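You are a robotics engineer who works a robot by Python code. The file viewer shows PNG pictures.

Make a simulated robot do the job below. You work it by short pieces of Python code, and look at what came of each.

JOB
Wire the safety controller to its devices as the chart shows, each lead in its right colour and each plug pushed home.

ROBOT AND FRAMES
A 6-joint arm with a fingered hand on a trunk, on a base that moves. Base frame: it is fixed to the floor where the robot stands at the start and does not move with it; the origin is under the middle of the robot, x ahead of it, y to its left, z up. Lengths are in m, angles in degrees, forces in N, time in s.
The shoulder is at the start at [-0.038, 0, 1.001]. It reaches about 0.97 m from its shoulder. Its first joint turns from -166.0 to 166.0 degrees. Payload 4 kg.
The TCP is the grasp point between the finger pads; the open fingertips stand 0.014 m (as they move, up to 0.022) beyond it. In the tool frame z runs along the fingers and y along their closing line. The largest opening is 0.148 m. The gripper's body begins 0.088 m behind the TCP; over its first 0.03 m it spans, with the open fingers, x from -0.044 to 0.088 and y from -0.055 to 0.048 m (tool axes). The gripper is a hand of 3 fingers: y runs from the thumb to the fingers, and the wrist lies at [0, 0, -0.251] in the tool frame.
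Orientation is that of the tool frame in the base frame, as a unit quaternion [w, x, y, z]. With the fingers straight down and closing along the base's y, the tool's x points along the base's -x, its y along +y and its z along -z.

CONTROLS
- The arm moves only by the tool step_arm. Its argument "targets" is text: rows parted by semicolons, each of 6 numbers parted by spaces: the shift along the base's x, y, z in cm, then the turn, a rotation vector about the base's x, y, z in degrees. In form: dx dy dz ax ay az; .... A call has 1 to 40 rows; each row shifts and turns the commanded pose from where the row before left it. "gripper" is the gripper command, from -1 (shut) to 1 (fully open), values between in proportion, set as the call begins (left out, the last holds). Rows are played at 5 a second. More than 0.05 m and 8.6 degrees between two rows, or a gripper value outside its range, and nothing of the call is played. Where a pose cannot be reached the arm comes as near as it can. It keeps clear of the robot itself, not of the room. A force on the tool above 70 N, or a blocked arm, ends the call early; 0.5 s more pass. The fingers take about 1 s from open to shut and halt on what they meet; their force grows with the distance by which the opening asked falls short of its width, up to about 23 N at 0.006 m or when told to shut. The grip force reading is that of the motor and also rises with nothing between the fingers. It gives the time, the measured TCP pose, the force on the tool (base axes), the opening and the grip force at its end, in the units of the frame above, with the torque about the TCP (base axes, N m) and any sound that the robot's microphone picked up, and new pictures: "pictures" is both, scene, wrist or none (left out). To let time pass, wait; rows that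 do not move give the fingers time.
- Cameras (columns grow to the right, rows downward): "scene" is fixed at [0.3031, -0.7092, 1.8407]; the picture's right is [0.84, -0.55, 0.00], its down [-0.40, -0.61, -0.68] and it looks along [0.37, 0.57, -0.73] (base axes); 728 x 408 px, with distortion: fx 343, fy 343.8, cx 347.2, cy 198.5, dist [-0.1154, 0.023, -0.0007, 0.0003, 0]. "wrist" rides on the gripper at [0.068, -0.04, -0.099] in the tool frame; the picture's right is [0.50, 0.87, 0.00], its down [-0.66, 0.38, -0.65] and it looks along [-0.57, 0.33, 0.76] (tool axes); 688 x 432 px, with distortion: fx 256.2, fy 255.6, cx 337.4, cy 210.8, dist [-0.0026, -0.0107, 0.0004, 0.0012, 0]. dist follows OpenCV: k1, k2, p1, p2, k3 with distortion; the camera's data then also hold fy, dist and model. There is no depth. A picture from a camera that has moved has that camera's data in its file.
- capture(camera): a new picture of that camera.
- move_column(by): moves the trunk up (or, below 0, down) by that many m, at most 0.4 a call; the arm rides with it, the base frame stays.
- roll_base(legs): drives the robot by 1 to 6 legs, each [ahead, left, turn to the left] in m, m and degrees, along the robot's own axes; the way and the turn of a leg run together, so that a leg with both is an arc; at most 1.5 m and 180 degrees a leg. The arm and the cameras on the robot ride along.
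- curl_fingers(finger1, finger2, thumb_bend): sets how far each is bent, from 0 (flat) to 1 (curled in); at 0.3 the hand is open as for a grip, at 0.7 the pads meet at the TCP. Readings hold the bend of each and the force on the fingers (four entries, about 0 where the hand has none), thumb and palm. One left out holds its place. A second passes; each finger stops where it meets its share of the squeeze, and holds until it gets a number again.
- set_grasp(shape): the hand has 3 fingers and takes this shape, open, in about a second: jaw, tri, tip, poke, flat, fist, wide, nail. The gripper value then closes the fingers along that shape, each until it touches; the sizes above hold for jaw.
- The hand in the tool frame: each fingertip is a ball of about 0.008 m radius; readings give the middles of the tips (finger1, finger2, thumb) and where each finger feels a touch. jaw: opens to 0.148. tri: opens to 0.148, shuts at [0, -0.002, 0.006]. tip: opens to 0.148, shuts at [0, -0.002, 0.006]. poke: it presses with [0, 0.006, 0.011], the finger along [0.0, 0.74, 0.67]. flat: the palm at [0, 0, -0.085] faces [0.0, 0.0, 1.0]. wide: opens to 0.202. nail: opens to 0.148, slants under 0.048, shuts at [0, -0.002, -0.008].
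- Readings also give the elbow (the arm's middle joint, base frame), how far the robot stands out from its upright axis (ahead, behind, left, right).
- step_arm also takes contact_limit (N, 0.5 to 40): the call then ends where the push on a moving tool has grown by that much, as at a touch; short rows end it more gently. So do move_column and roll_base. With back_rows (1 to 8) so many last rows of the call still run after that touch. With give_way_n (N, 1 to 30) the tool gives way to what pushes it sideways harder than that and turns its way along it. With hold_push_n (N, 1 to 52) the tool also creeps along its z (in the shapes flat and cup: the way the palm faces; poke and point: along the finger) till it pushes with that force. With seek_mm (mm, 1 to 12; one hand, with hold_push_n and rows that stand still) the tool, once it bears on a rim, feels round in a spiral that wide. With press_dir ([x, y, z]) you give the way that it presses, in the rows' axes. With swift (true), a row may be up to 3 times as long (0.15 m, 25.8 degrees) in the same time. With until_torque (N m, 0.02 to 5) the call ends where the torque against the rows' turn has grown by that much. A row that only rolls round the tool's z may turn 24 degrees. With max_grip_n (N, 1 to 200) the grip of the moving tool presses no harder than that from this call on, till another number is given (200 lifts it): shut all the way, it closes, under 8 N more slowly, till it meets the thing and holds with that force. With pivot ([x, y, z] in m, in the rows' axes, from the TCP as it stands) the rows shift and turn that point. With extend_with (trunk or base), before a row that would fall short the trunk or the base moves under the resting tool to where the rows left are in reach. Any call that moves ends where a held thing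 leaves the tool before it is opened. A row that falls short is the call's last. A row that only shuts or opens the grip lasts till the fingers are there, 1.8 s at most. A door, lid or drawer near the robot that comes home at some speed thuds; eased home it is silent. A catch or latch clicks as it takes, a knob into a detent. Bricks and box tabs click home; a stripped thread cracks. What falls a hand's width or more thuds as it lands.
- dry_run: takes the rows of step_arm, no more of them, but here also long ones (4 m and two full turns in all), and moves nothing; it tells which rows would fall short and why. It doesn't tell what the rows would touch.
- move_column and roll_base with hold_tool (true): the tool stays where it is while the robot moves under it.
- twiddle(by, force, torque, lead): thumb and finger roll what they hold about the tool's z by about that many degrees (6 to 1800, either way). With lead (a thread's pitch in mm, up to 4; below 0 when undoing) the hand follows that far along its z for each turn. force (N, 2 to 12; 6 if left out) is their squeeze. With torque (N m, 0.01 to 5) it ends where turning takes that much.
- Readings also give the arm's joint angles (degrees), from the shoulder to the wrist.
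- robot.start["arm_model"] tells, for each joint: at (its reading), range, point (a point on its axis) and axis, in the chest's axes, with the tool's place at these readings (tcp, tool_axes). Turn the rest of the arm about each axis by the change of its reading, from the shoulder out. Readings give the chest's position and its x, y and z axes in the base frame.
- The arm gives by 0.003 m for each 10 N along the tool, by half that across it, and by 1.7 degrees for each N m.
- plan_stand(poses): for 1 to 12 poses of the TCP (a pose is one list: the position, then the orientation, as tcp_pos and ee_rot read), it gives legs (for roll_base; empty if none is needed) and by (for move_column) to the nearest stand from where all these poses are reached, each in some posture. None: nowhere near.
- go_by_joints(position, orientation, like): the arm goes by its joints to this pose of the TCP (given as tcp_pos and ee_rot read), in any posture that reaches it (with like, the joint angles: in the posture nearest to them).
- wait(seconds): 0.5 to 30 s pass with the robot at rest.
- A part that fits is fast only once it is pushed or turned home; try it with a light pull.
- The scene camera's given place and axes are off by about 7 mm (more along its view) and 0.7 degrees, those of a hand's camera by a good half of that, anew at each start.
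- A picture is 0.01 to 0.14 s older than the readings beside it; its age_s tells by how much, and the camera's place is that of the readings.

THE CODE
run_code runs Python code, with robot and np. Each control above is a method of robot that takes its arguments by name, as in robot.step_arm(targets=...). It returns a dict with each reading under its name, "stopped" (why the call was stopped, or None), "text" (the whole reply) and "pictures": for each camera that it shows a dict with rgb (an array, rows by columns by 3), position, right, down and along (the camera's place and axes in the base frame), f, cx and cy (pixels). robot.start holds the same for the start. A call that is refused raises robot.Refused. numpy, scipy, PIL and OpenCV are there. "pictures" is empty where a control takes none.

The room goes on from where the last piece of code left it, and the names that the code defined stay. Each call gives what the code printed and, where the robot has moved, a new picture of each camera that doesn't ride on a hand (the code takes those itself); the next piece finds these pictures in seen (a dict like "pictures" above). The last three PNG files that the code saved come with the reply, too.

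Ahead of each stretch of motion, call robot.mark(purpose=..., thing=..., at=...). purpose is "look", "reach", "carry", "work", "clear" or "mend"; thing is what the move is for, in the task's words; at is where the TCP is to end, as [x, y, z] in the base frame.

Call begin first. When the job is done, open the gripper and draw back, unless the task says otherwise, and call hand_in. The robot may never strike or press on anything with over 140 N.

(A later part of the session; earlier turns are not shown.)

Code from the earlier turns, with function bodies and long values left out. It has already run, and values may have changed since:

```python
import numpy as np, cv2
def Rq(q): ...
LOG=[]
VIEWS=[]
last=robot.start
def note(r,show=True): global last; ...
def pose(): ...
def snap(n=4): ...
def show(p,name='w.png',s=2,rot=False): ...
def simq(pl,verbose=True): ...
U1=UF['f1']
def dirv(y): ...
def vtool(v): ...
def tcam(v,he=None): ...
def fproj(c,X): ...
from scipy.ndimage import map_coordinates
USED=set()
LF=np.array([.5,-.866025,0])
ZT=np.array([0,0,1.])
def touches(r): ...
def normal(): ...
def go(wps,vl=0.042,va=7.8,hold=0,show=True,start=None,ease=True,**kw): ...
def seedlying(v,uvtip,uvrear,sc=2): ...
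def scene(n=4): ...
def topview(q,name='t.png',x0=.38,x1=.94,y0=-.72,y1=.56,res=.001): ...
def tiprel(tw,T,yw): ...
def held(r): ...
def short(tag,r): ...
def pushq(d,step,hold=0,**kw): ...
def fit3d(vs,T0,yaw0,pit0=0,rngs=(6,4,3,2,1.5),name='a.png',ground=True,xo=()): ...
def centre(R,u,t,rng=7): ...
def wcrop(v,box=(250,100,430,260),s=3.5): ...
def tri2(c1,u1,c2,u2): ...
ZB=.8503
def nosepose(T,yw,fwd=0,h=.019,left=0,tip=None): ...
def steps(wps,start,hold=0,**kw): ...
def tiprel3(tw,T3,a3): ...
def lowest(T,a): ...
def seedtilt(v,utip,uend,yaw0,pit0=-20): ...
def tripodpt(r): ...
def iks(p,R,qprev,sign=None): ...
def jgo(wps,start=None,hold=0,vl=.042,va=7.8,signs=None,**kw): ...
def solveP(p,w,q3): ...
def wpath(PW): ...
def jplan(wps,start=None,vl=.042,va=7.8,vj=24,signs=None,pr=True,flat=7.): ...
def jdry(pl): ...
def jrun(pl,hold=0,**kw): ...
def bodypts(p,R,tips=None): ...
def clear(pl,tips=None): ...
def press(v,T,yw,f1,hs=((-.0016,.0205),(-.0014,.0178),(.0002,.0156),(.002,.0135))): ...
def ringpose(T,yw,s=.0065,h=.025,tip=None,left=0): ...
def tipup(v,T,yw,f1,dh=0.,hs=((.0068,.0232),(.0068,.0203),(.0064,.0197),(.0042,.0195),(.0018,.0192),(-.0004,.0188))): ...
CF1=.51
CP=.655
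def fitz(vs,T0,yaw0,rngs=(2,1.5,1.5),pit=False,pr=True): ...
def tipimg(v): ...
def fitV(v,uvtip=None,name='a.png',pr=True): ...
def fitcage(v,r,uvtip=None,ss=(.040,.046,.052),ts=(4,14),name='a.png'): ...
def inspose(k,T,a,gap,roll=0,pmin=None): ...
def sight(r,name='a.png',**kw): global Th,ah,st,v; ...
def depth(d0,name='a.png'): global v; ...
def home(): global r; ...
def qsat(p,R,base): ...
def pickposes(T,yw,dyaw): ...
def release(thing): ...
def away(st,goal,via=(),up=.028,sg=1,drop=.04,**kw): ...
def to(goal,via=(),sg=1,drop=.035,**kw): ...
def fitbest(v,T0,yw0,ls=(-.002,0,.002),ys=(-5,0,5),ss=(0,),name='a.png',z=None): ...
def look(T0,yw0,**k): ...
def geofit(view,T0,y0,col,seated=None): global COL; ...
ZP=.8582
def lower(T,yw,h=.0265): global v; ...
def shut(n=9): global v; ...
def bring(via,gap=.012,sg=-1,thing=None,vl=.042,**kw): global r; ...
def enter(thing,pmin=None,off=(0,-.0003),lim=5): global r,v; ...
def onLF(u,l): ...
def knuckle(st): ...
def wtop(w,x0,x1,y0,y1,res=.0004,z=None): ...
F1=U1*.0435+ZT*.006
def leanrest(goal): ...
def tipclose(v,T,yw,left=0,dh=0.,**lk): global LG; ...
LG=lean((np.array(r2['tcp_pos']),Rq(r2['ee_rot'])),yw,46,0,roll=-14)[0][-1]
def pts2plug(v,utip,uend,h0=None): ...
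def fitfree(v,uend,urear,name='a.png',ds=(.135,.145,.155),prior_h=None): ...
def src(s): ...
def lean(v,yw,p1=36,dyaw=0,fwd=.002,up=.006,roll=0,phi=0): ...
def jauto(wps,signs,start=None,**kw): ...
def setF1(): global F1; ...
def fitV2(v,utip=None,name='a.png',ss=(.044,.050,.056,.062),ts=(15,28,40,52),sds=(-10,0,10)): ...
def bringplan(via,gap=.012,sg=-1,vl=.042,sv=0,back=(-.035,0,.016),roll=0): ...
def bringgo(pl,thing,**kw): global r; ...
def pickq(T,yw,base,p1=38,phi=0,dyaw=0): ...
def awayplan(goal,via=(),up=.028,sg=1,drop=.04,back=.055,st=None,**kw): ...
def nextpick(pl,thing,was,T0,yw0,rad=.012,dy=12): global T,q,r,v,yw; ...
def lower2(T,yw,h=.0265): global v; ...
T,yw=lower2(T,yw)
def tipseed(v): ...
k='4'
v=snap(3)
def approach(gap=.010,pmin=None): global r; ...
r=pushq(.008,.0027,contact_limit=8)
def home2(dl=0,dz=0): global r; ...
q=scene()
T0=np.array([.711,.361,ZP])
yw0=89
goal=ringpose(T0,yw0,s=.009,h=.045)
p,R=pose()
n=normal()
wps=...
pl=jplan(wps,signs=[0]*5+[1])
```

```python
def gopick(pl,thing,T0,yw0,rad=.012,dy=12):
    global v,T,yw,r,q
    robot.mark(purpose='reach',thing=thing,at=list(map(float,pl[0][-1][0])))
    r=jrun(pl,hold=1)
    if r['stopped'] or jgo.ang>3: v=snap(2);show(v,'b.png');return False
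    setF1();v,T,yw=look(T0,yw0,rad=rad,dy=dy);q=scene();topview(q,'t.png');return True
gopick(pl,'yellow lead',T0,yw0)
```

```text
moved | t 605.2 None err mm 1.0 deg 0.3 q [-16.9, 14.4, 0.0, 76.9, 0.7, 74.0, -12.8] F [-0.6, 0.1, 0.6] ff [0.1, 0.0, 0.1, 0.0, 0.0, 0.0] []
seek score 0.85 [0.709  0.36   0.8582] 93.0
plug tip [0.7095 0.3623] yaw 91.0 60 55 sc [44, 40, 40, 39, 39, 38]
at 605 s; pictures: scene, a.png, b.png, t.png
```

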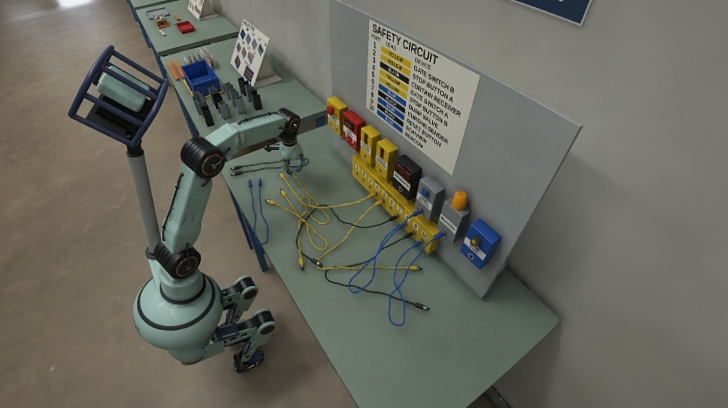

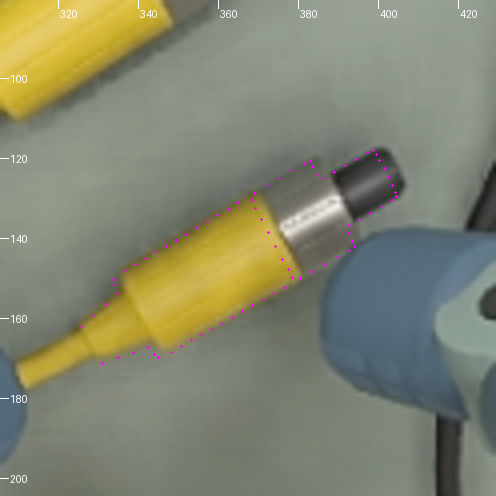

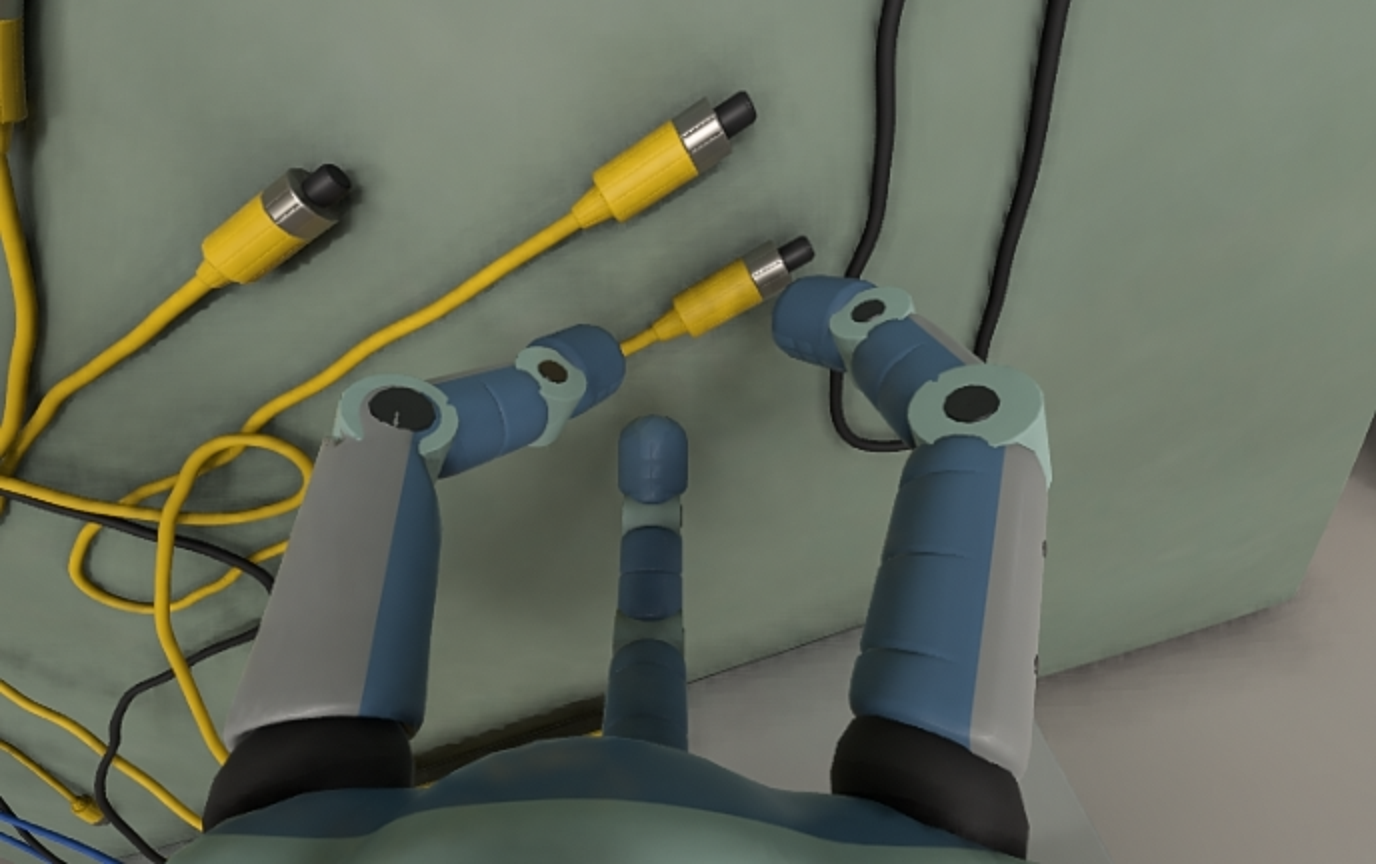

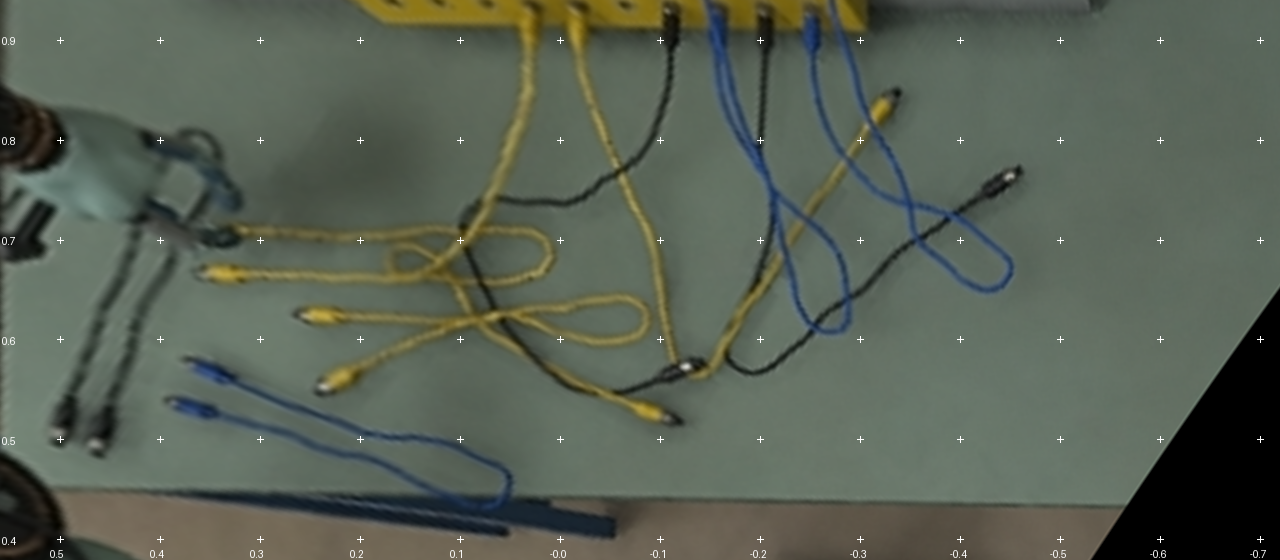

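```python
T,yw=fitbest(v,T,yw,ls=(-.0007,0,.0007),ys=(-2,0),ss=(-.001,.0005))
T,yw=lower2(T,yw);setF1()
```

```text
plug tip [0.7096 0.3638] yaw 90.2 76 73 sc [65, 65, 65, 65, 65, 65]
plug tip [0.7105 0.364 ] yaw 90.0 60 56 sc [53, 53]
f1 s 9.2 left -0.8 up 21.1
f2 s 59.4 left -14.5 up 15.1
th s 60.1 left 14.0 up 16.1
tip [0.71   0.3641 0.8592] yaw 90.1 pitch -0.0 60 58 bias [-0.04]
at 606 s; pictures: scene, a.png, b.png
```

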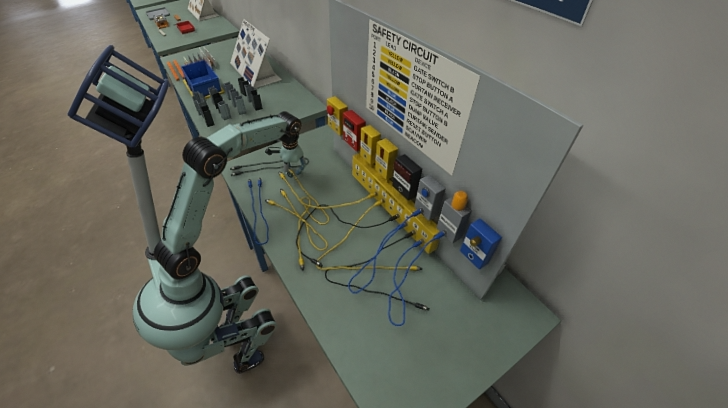

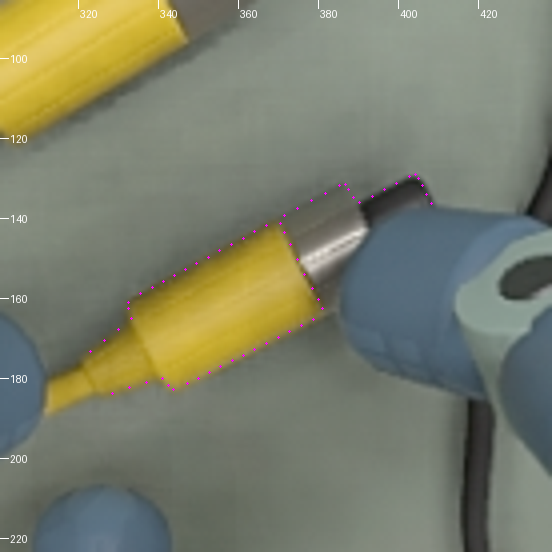

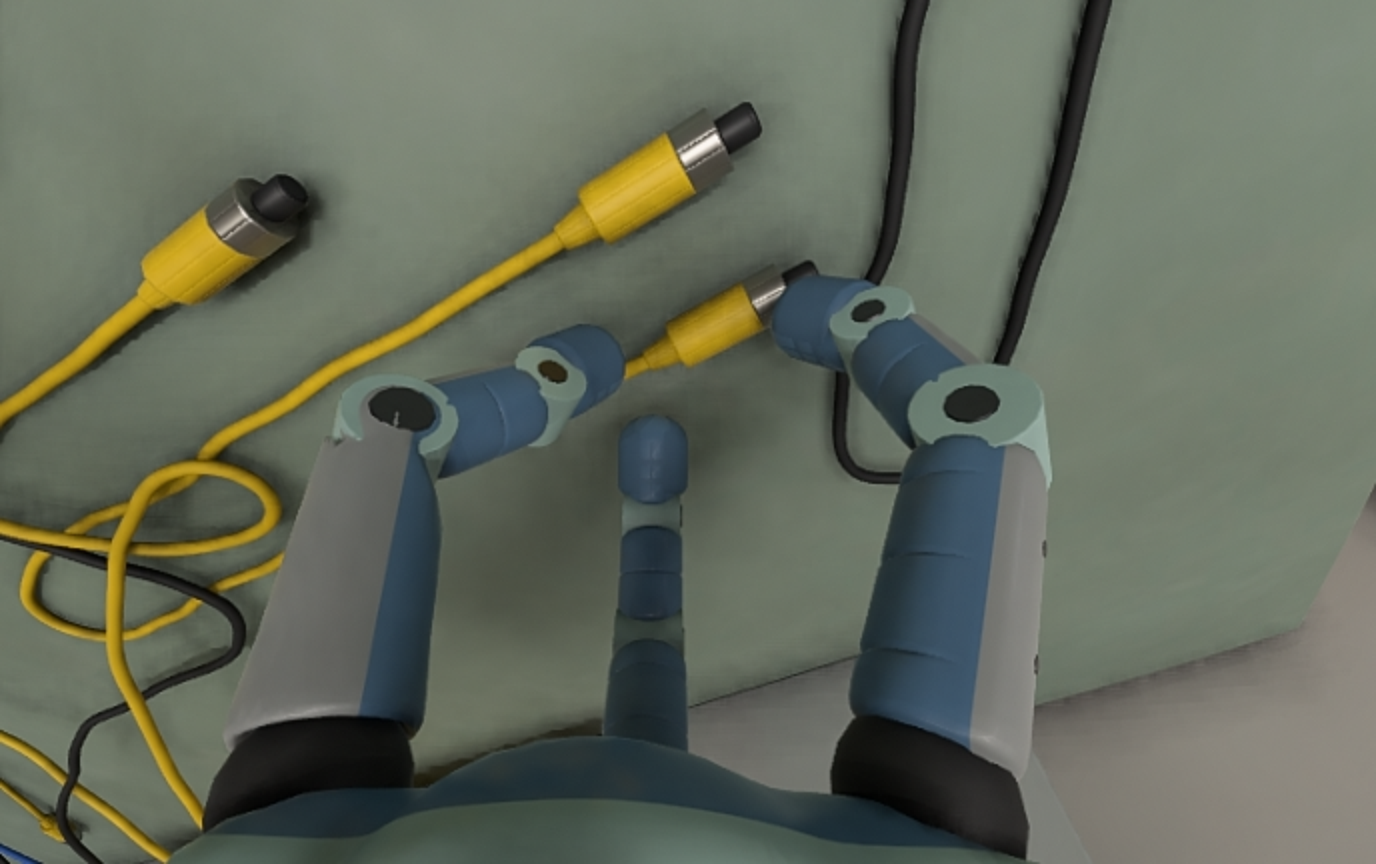

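```python
ok=tipclose(v,T,yw,p1=34,up=.005,fwd=0.);print(ok)
v=snap(3);show(v,'b.png')
Tv,av,sv=fitV2(v,ss=(.046,.053,.06),ts=(14,26,38),sds=(-6,6))
```

```text
n 14 q end [  5.  19.  92.  60.  76. -62.] min [-18.  14.  79.   0.  66. -62.] max [  5.  19.  92.  60.  76. -13.] maxstep [4. 2. 2. 9. 3. 8.] err 0.000
dry: every row is in reach
607.6 [8.3, 0.0, 0.0, 0.0, 0.0, 0.0] [1.1, 0.0, 9.4] tip heights [17.7 12.3 13.4] f1 r 43.5 left -0.1
609.0 [0.2, 3.8, 0.0, 0.1, 3.7, 0.0] [-0.5, 0.0, 0.8] tip heights [16.2  9.7 13.9] f1 r 41.5 left 1.2
False
in V: s 5.7 left 2.9 above 17.0 tilt -5.6 side -28.5 low 3.6 world pitch -62 sc [17, 14, 13, 11, 11]
at 610 s; pictures: scene, b.png, a.png
```

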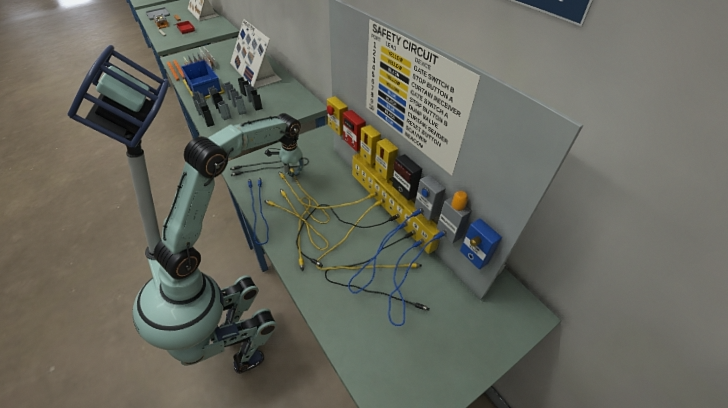

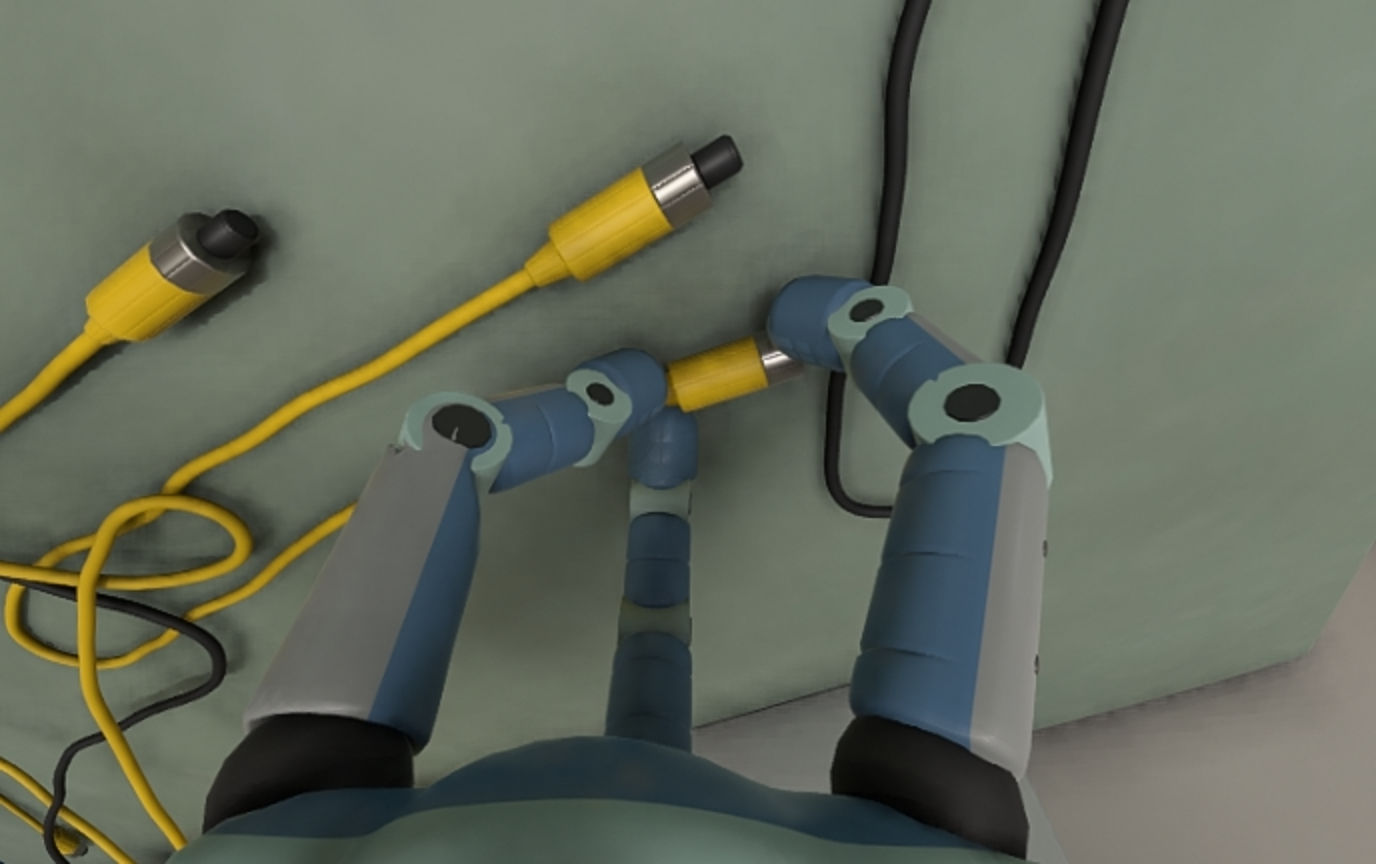

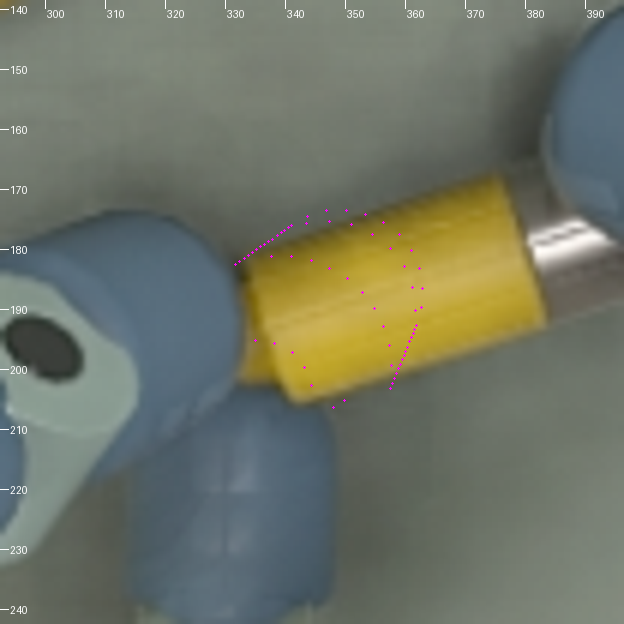

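```python
print(last['fingertips'],last['bend'],last['finger forces']);touches(last)
pp,RR=vtool(v);tw=pp+v['tips']@RR.T;print(tw-[0,0,ZB])
T1,y1=seedlying(v,(850,338),(650,392));print(T1,y1)
out=fit3d([v],T1,y1,pit0=0);print(out)
```

```text
[[0.0366, 0.0197, 0.0053], [-0.0108, 0.0084, 0.0081], [-0.0003, -0.0046, 0.0041]] [0.52, 0.66, 0.72] [0.2, 3.8, 0.0, 0.1, 3.7, 0.0]
[[0.70781726 0.36143432 0.01587049]
 [0.7218527  0.31514094 0.00937516]
 [0.70535601 0.31736066 0.01363948]]
[0.72394216 0.37213928 0.8582    ] 76.52005571874903
tip [0.7213 0.3666 0.858 ] yaw 79.1 pitch -1.1 39 37 cone [0.7124 0.3204 0.8589]
(array([0.72125648, 0.36655525, 0.85797944]), np.float64(79.08622295952837), np.float64(-1.1154285761811515))
at 610 s; pictures: a.png
```

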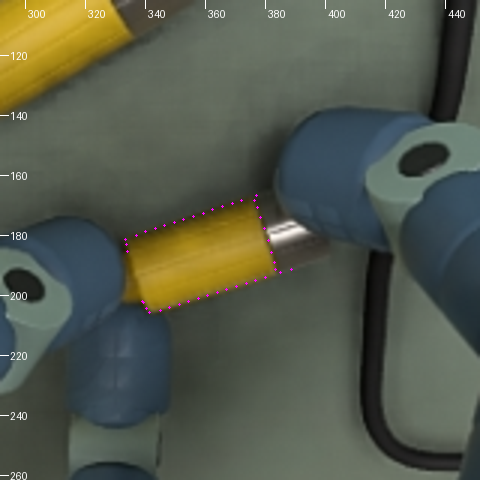

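```python
T,yw=np.r_[out[0][:2],ZP],out[1]
g=ringpose(T,yw,s=.0091,h=.0265)
robot.mark(purpose='mend',thing='yellow lead',at=list(map(float,g[0])))
r=note(robot.curl_fingers(finger1=CF1,finger2=CP,thumb_bend=CP),False);print(r['bend'],r['fingertips'])
v=snap(3);T,yw=fitbest(v,T,yw,ls=(-.002,0,.002),ys=(-3,3));setF1()
g=ringpose(T,yw,s=.0091,h=.0265);p,R=vtool(v)
r=go([(p+[0,0,.013],R),(g[0]+[0,0,.004],g[1]),g],vl=.009,va=4,start=(p,R),hold=1,show=False);GZ=g[0][2]
v=snap(3);T,yw=fitbest(v,T,yw,ls=(-.001,.001),ys=(0,),ss=(-.001,.001));pp,RR=vtool(v);tiprel(pp+v['tips']@RR.T,T,yw);fitz([v],T,yw);show(v,'b.png');setF1();print(F1@U1,pp[2]-GZ,r['fingertips'])
```

```text
[0.51, 0.65, 0.65] [[0.0372, 0.0203, 0.0062], [-0.0115, 0.0095, 0.0069], [0.0, -0.0153, 0.0055]]
plug tip [0.7213 0.3661] yaw 80.1 45 42 sc [41, 41, 41, 40, 35, 34]
plug tip [0.7207 0.366 ] yaw 81.0 61 56 sc [53, 53, 52, 52]
f1 s 8.7 left -0.2 up 19.3
f2 s 60.2 left -15.7 up 16.4
th s 59.6 left 14.9 up 15.0
tip [0.7197 0.3663 0.8601] yaw 81.1 pitch 0.0 60 59 bias [-0.16]
0.04236610037018783 0.0007688195834142375 [[0.0372, 0.0203, 0.0062], [-0.0154, 0.0089, 0.0048], [-0.0001, -0.0177, 0.0061]]
at 615 s; pictures: scene, a.png, b.png
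```

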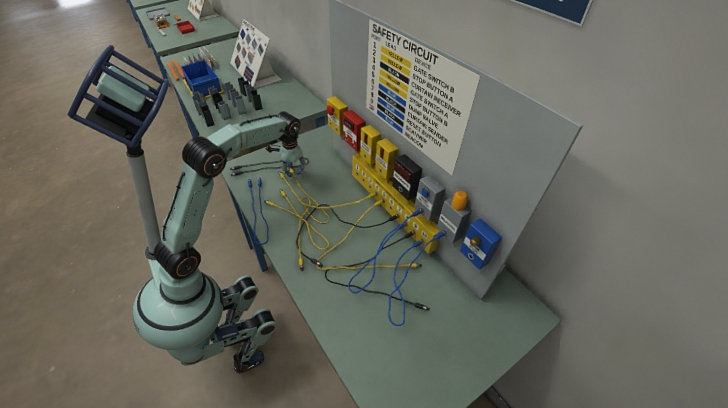

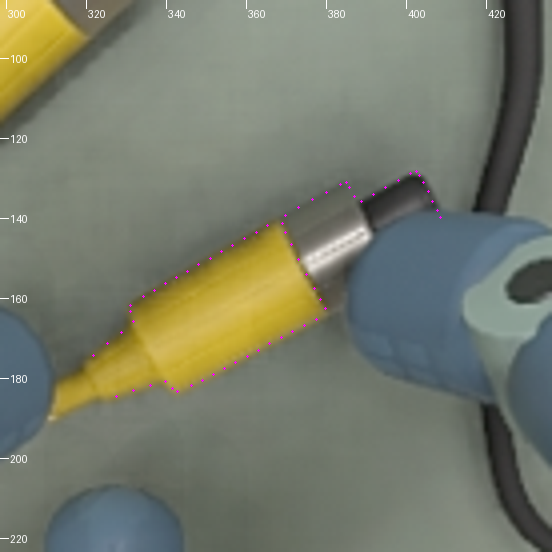

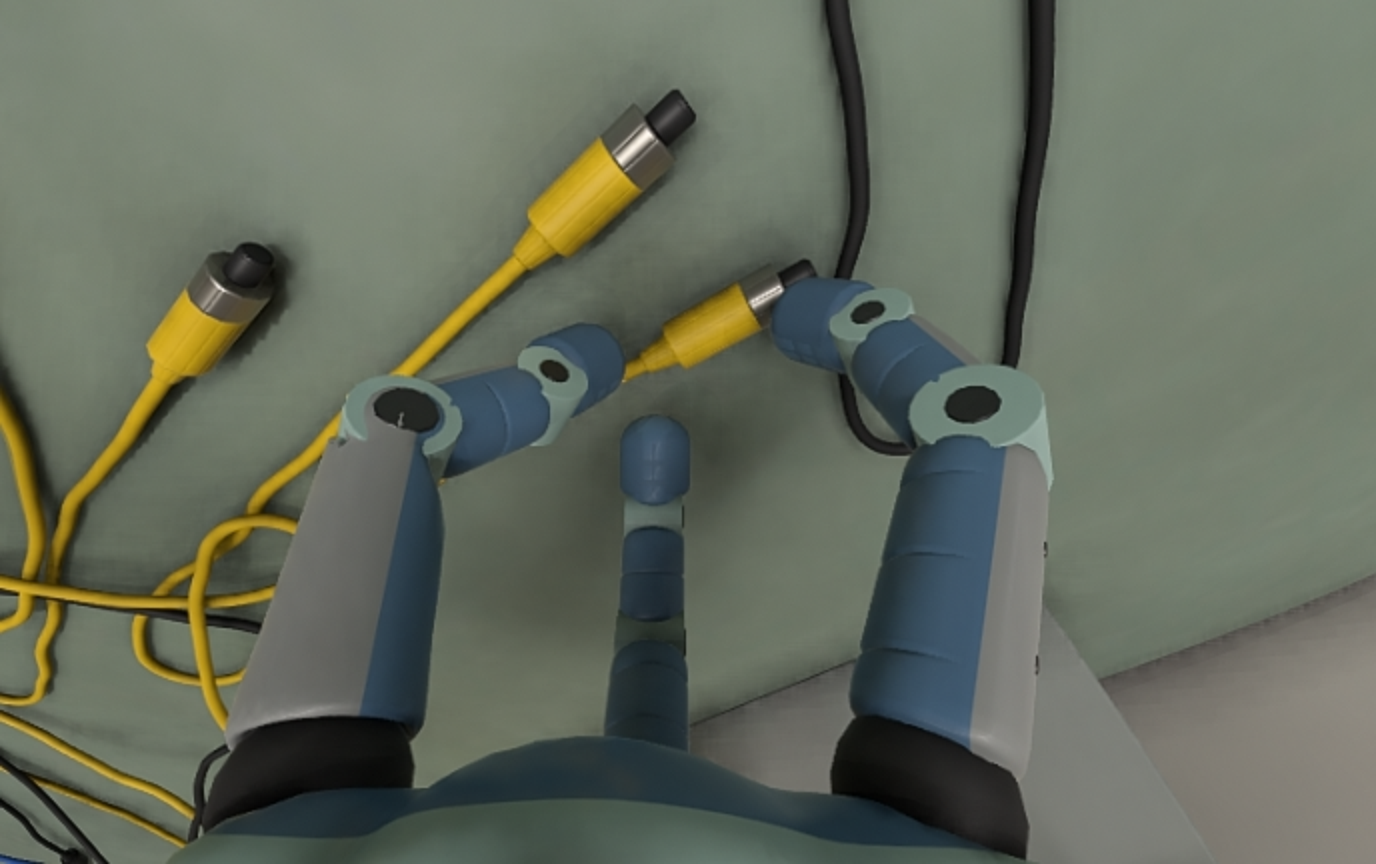

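```python
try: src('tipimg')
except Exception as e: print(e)
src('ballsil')
def f1img(v,pr=True):
    c=tcam(v);g=v['rgb'].astype(np.float32);b=cv2.GaussianBlur(np.log(g[...,2]+8)-np.log(g[...,0]+8),(0,0),.7)
    t0=np.array(v['tips'][0]);best=None;an=np.radians(np.arange(150,275,6));D=np.c_[np.cos(an),np.sin(an)]
    for r_ in np.arange(t0@U1-.004,t0@U1+.004,.0002):
        for l in np.arange(-.003,.0031,.0003):
            X=U1*r_+LF*l+ZT*.006;u=fproj(c,X)[0];R_=.0088*256/((X-c['position'])@c['along'])
            a=u+D*(R_-1);o=u+D*(R_+1);s=np.clip(map_coordinates(b,[a[:,1],a[:,0]],order=1)-map_coordinates(b,[o[:,1],o[:,0]],order=1),0,.3).sum()
            if best is None or s>best[0]: best=(s,r_,l)
    if pr: print('f1 from picture r %.1f left %.1f (reading %.1f %.1f) score %.1f'%(best[1]*1e3,best[2]*1e3,t0@U1*1e3,t0@LF*1e3,best[0]))
    return best[1],best[2]
for w in VIEWS[-40:]:
    if w['tips'][0]@U1>.04 and w['R'][2,2]<-.99 and w['tcp'][2]<.885: print(np.round(w['tcp'],3),end=' ');f1img(w)
```

```text
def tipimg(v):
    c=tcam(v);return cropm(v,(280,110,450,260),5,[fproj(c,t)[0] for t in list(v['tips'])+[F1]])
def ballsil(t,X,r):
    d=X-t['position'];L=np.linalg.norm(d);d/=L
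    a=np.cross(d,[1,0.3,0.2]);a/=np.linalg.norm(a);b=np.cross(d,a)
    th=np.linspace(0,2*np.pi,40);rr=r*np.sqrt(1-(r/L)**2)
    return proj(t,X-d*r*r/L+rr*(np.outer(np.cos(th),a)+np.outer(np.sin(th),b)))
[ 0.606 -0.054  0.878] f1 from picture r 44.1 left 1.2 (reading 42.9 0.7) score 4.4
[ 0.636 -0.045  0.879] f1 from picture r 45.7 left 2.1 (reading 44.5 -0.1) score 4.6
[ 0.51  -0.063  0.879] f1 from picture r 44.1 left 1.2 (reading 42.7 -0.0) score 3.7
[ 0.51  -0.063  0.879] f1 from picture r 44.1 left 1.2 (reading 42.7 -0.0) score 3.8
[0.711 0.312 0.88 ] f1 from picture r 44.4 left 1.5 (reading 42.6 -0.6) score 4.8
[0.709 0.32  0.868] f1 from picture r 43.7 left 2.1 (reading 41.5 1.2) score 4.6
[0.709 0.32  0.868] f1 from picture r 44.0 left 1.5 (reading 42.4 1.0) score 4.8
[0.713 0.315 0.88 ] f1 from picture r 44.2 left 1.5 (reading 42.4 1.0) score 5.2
at 615 s; pictures: none, as the robot has not moved
```

```python
F1=U1*.0429+ZT*.006
robot.mark(purpose='reach',thing='yellow lead',at=list(map(float,pickposes(T,yw,0)[1][0])))
ok=tipclose(v,T,yw,dh=.001,p1=34,up=.005,fwd=0.);print(ok)
v=snap(3);show(v,'b.png')
if ok: Tv,av,sv=fitV2(v,ss=(.046,.053,.06),ts=(14,26,38),sds=(-6,6))
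```

```text
n 14 q end [  5.  15.  99.  65.  68. -61.] min [-18.  12.  78.  -0.  60. -61.] max [ 5. 16. 99. 65. 71. -3.] maxstep [ 4.  2.  4. 10.  4.  9.] err 0.000
dry: every row is in reach
616.7 [1.4, 0.0, 0.0, 0.0, 0.0, 0.1] [-0.2, 0.6, 1.3] tip heights [16.5 14.2 12.9] f1 r 43.9 left 0.3
618.0 [1.7, 4.8, 0.1, 0.1, 4.6, 0.0] [0.5, -1.1, 3.0] tip heights [18.9 15.2 17.2] f1 r 46.2 left -0.1
False
at 619 s; pictures: scene, b.png
```

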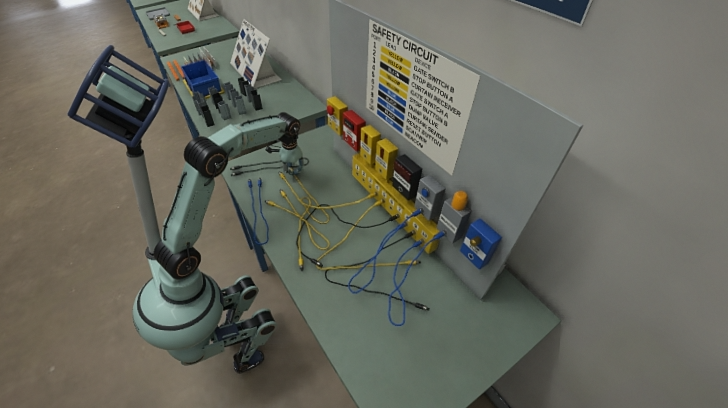

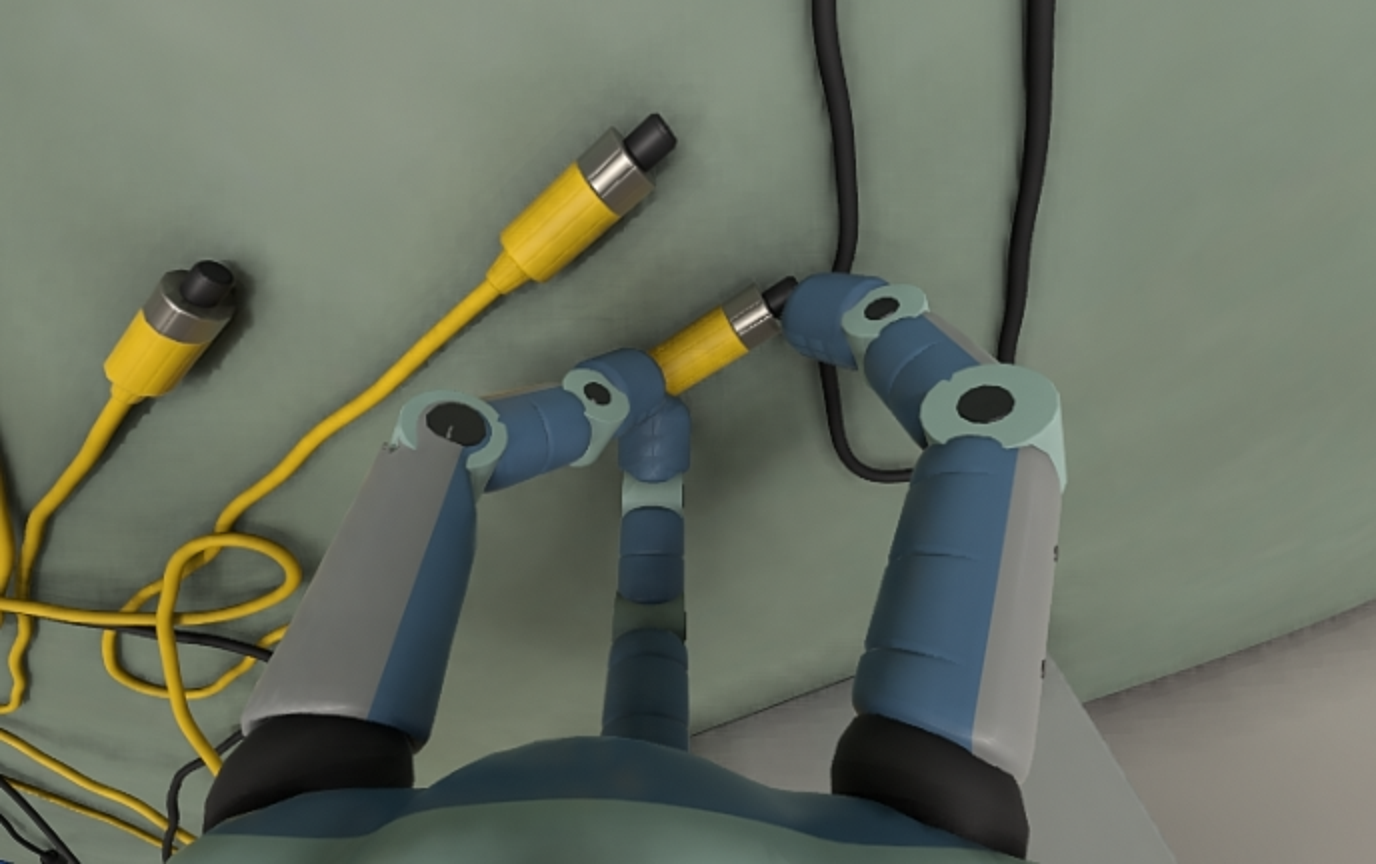

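```python
Told,ywold=T.copy(),yw
T1,y1=fitbest(v,T-dirv(yw)*.006,yw,ss=(-.003,0,.003));print('moved back %.1f left %.1f'%(-(T1-Told)@dirv(yw)*1e3,(T1-Told)@dirv(yw+90)*1e3))
def rep(t,T,yw):
    for l in LOG:
        if 'tcp_pos' in l and t[0]<=l['time']<=t[1]:
            tp=np.array(l['tcp_pos'])+np.array(l['fingertips'])@Rq(l['ee_rot']).T;d=tp-np.r_[T[:2],ZB];p_=np.array(l['tcp_pos'])-np.r_[T[:2],ZB]
            print(l['time'],'f1 s %.1f l %.1f h %.1f'%(-d[0]@dirv(yw)*1e3,d[0]@dirv(yw+90)*1e3,d[0,2]*1e3),'tcp s %.1f l %.1f h %.1f'%(-p_@dirv(yw)*1e3,p_@dirv(yw+90)*1e3,p_[2]*1e3),'pitch %.1f'%np.degrees(np.arctan2(-Rq(l['ee_rot'])[2,2],Rq(l['ee_rot'])[:,2]@dirv(yw))),'F along/left/up',np.round([np.array(l['ft_force'])@dirv(yw),np.array(l['ft_force'])@dirv(yw+90),l['ft_force'][2]],1),l['finger forces'][0])
    print()
rep((527.5,531),np.array([.6607,-.0936]),-62.4);rep((552,555.5),np.array([.505,-.1149]),-95.3);rep((606,609.5),np.array([.7105,.364]),90);rep((613.5,618.5),Told,ywold)
```

```text
plug tip [0.7186 0.3666] yaw 86.4 50 49 sc [45, 42, 38, 34, 34, 33]
moved back -0.3 left 2.2
528.0 f1 s 9.6 l -0.0 h 25.6 tcp s 54.5 l 0.2 h 28.4 pitch 85.3 F along/left/up [-0.7 -1.1  0.8] 0.0
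529.7 f1 s 1.9 l -0.1 h 19.1 tcp s 45.4 l -1.2 h 22.2 pitch 84.8 F along/left/up [ 0.5 -0.1  7. ] 6.1
530.8 f1 s 0.6 l 1.7 h 19.8 tcp s 45.7 l -1.1 h 22.3 pitch 84.5 F along/left/up [-0.  -0.4  6.5] 6.3

552.5 f1 s 8.9 l 1.0 h 27.0 tcp s 52.0 l 0.5 h 29.1 pitch 85.2 F along/left/up [ 0.  -1.1 -0.4] 0.0
554.2 f1 s 0.7 l -3.6 h 19.7 tcp s 42.8 l -1.9 h 21.2 pitch 84.4 F along/left/up [-0.1 -1.1  8.8] 8.7
555.1 f1 s 0.8 l -3.5 h 19.5 tcp s 42.9 l -1.8 h 21.0 pitch 84.4 F along/left/up [-1.3 -1.2  9.4] 8.7

607.6 f1 s 1.6 l -0.3 h 17.7 tcp s 45.4 l -0.3 h 19.9 pitch 84.9 F along/left/up [ 0.  -1.1  9.4] 8.3
609.0 f1 s 2.7 l 2.8 h 16.2 tcp s 44.5 l 1.5 h 18.2 pitch 85.5 F along/left/up [-0.   0.5  0.8] 0.2

614.0 f1 s 9.1 l 0.2 h 27.5 tcp s 51.9 l -0.1 h 30.0 pitch 85.0 F along/left/up [-0.2 -0.5 -0.4] 0.0
616.7 f1 s 1.0 l -0.2 h 16.5 tcp s 45.4 l -0.4 h 19.7 pitch 85.3 F along/left/up [0.6 0.3 1.3] 1.4
618.0 f1 s -1.3 l 0.5 h 18.9 tcp s 45.2 l 0.7 h 21.4 pitch 85.4 F along/left/up [-1.  -0.7  3. ] 1.7
at 619 s; pictures: a.png
```

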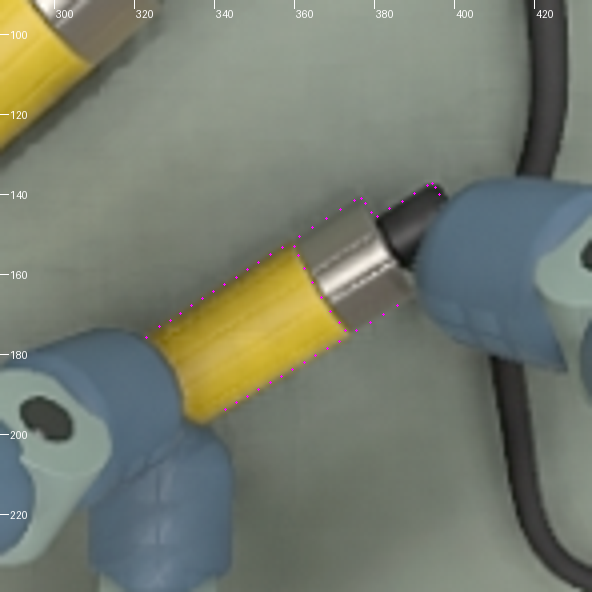

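```python
T,yw=T1,y1
g=ringpose(T,yw,s=.0102,h=.0265,left=-.0006)
robot.mark(purpose='mend',thing='yellow lead',at=list(map(float,g[0])))
r=note(robot.curl_fingers(finger1=CF1,finger2=CP,thumb_bend=CP),False);print(r['bend'],r['fingertips'])
v=snap(3);T,yw=fitbest(v,T,yw,ls=(-.002,0,.002),ys=(-3,3))
g=ringpose(T,yw,s=.0102,h=.0265,left=-.0006);p,R=vtool(v)
r=go([(p+[0,0,.008],R),(g[0]+[0,0,.001],g[1]),g],vl=.008,va=4,start=(p,R),hold=1,show=False);GZ=g[0][2]
v=snap(3);T,yw=fitbest(v,T,yw,ls=(-.001,.001),ys=(0,),ss=(-.001,.001));pp,RR=vtool(v);tiprel(pp+v['tips']@RR.T,T,yw);fitz([v],T,yw);show(v,'b.png');f1img(v);print(pp[2]-GZ,r['fingertips'])
```

```text
[0.51, 0.66, 0.65] [[0.0369, 0.0215, 0.0062], [-0.0139, 0.0088, 0.0061], [0.0, -0.0159, 0.0051]]
plug tip [0.7163 0.3658] yaw 84.8 32 30 sc [30, 26, 18, 16, 13, 12]
plug tip [0.7168 0.3643] yaw 84.5 38 37 sc [34, 32, 30, 29]
f1 s 8.6 left -0.8 up 17.7
f2 s 58.7 left -15.5 up 13.2
th s 60.4 left 14.5 up 13.4
tip [0.7153 0.3644 0.861 ] yaw 84.5 pitch -0.0 43 43 bias [-0.18]
f1 from picture r 44.5 left 0.9 (reading 42.7 -0.0) score 4.7
-0.0011749343287407177 [[0.037, 0.0214, 0.0056], [-0.0139, 0.0088, 0.0061], [-0.0003, -0.018, 0.0058]]
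at 623 s; pictures: scene, a.png, b.png
```

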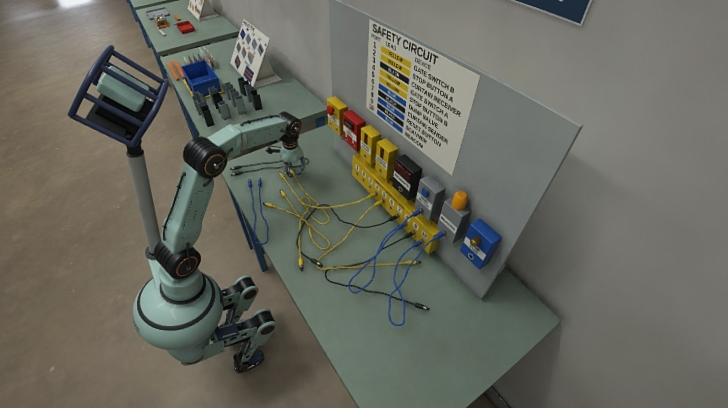

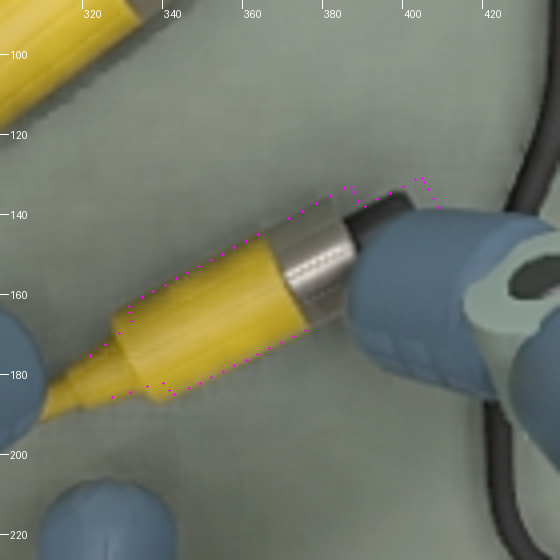

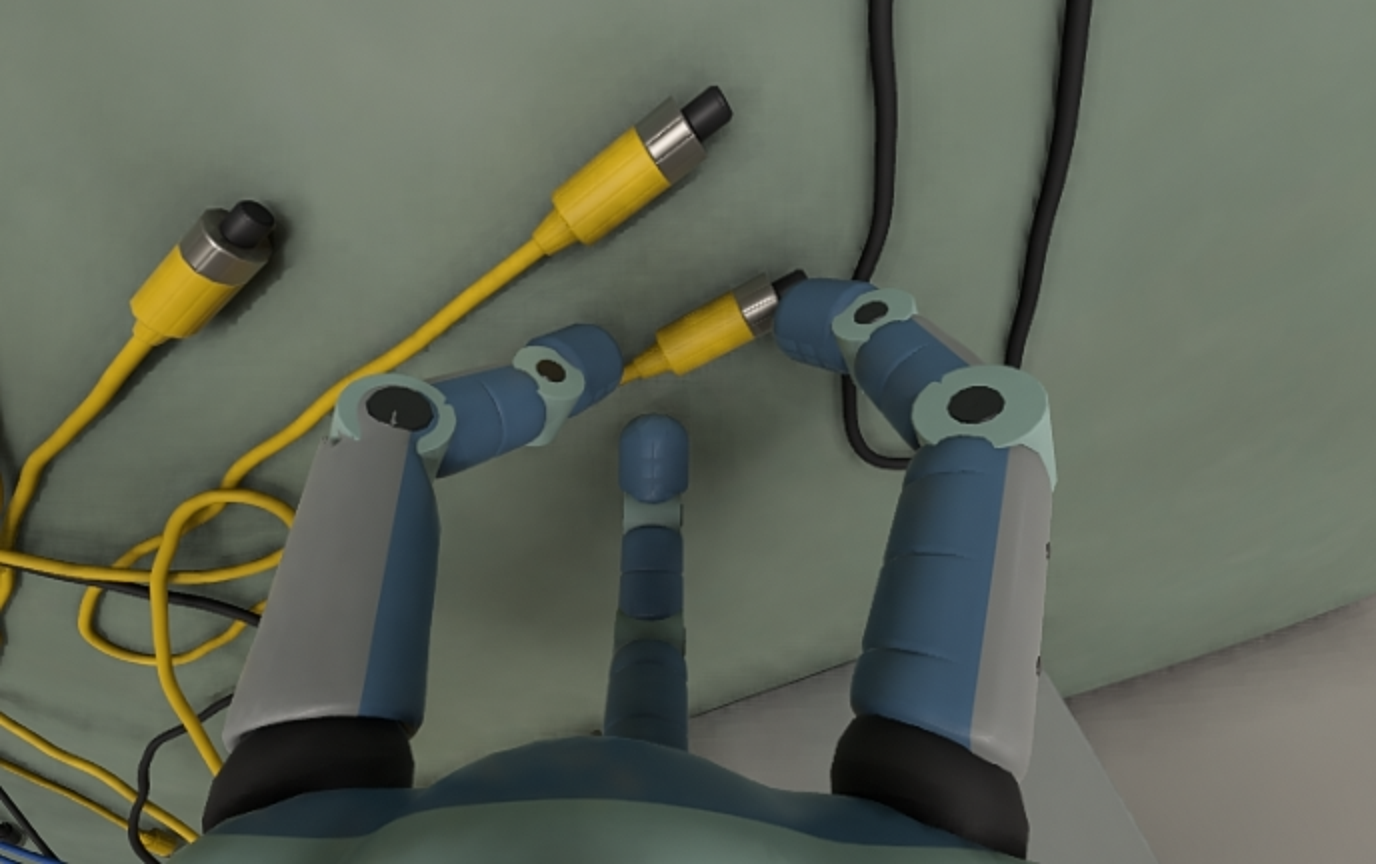

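```python
T,yw=fitbest(v,T,yw,ls=(-.0007,.0007),ys=(0,),ss=(0,.0015,.003,.0045));pp,RR=vtool(v);tiprel(pp+v['tips']@RR.T,T,yw);print(fitz([v],T,yw))
```

```text
plug tip [0.7165 0.3615] yaw 84.5 61 58 sc [53, 53, 53, 53, 53, 53]
f1 s 5.7 left -0.8 up 17.7
f2 s 55.9 left -15.5 up 13.2
th s 57.6 left 14.5 up 13.4
tip [0.7163 0.3616 0.8586] yaw 84.6 pitch 0.0 61 58 bias [-0.12]
(array([0.71626421, 0.36156066, 0.85859538]), np.float64(84.5624345968477))
at 623 s; pictures: a.png
```

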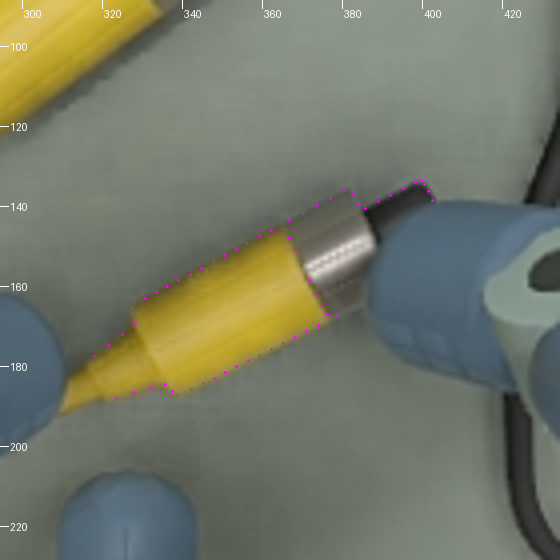

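```python
def tipclose2(v,T,yw,left=-.0005,s0=.0100,F0=4.8,**lk):
    global LG
    f1=F1;p,R=vtool(v);g0=ringpose(T,yw,s0,.0232,tip=f1,left=left)
    W=([ringpose(T,yw,s0,.0252,tip=f1,left=left)] if np.linalg.norm((g0[0]-p)[:2])>.002 else [])+[g0,ringpose(T,yw,s0,.0204,tip=f1,left=left)]
    e=ringpose(T,yw,.002,.0185,tip=f1,left=left);pl=(W+[e]+lean(e,yw,**lk)[0],vtool(v));simq(pl)
    if not jdry(pl): return None
    r0=steps(W,vtool(v),hold=1);f=r0['finger forces'][0];dz=float(np.clip((f-F0)/1.9,-2.2,2.))*1e-3
    d=dirv(yw);L=[d*a*1e-3+[0,0,-b*1e-3+c*dz] for a,b,c in((1.8,.2,.8),(2.3,.4,.2),(2.2,.6,0),(1.5,.6,0))]
    if f<2.2: L=[np.array([0,0,dz])]+[d*a*1e-3+[0,0,-b*1e-3] for a,b in((1.8,.2),(2.3,.4),(2.2,.6),(1.5,.6))]
    r1=note(robot.step_arm(targets=';'.join('%.4f %.4f %.4f 0 0 0'%tuple(x*100) for x in L)),False)
    r2=r=note(robot.curl_fingers(finger2=.715,thumb_bend=.715),False)
    ok=max(r['finger forces'][1],r['finger forces'][4])<2.5 and r1['finger forces'][0]>.6 and r['finger forces'][0]>.2
    if ok:
        pl=lean(pose(),yw,**lk);LG=pl[0][-1];r=jrun(pl)
        if r['stopped'] and 'left the tool' in r['stopped'] and jgo.ang>12: r=jrun(leanrest(LG))
    rep((r0['time']-.01,r2['time']+.01),T,yw);print('dz %.1f'%(dz*1e3),r2['finger forces'])
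    return ok
F1=U1*.0430+ZT*.006
robot.mark(purpose='reach',thing='yellow lead',at=list(map(float,pickposes(T,yw,0)[1][0])))
ok=tipclose2(v,T,yw,p1=34,up=.005,fwd=0.);print(ok)
v=snap(3);show(v,'b.png')
if ok: Tv,av,sv=fitV2(v,ss=(.046,.053,.06),ts=(14,26,38),sds=(-6,6))
```

```text
n 12 q end [  6.  16.  96.  63.  71. -62.] min [-18.  12.  79.   0.  63. -62.] max [ 6. 16. 96. 63. 71. -8.] maxstep [ 4.  2.  3. 10.  3.  8.] err 0.000
dry: every row is in reach
624.8 f1 s 9.4 l 1.2 h 21.4 tcp s 53.0 l -0.2 h 23.1 pitch 84.8 F along/left/up [0.3 0.9 3.2] 2.8
626.2 f1 s -0.1 l 3.7 h 18.8 tcp s 45.7 l -0.9 h 21.1 pitch 84.9 F along/left/up [0.7 0.2 3.2] 2.9
627.7 f1 s 0.9 l -2.0 h 21.0 tcp s 45.8 l 0.5 h 23.0 pitch 84.8 F along/left/up [0.5 0.4 4.1] 3.9

dz -1.1 [3.9, 4.1, 0.1, 0.1, 3.9, 0.1]
False
at 628 s; pictures: scene, b.png
```

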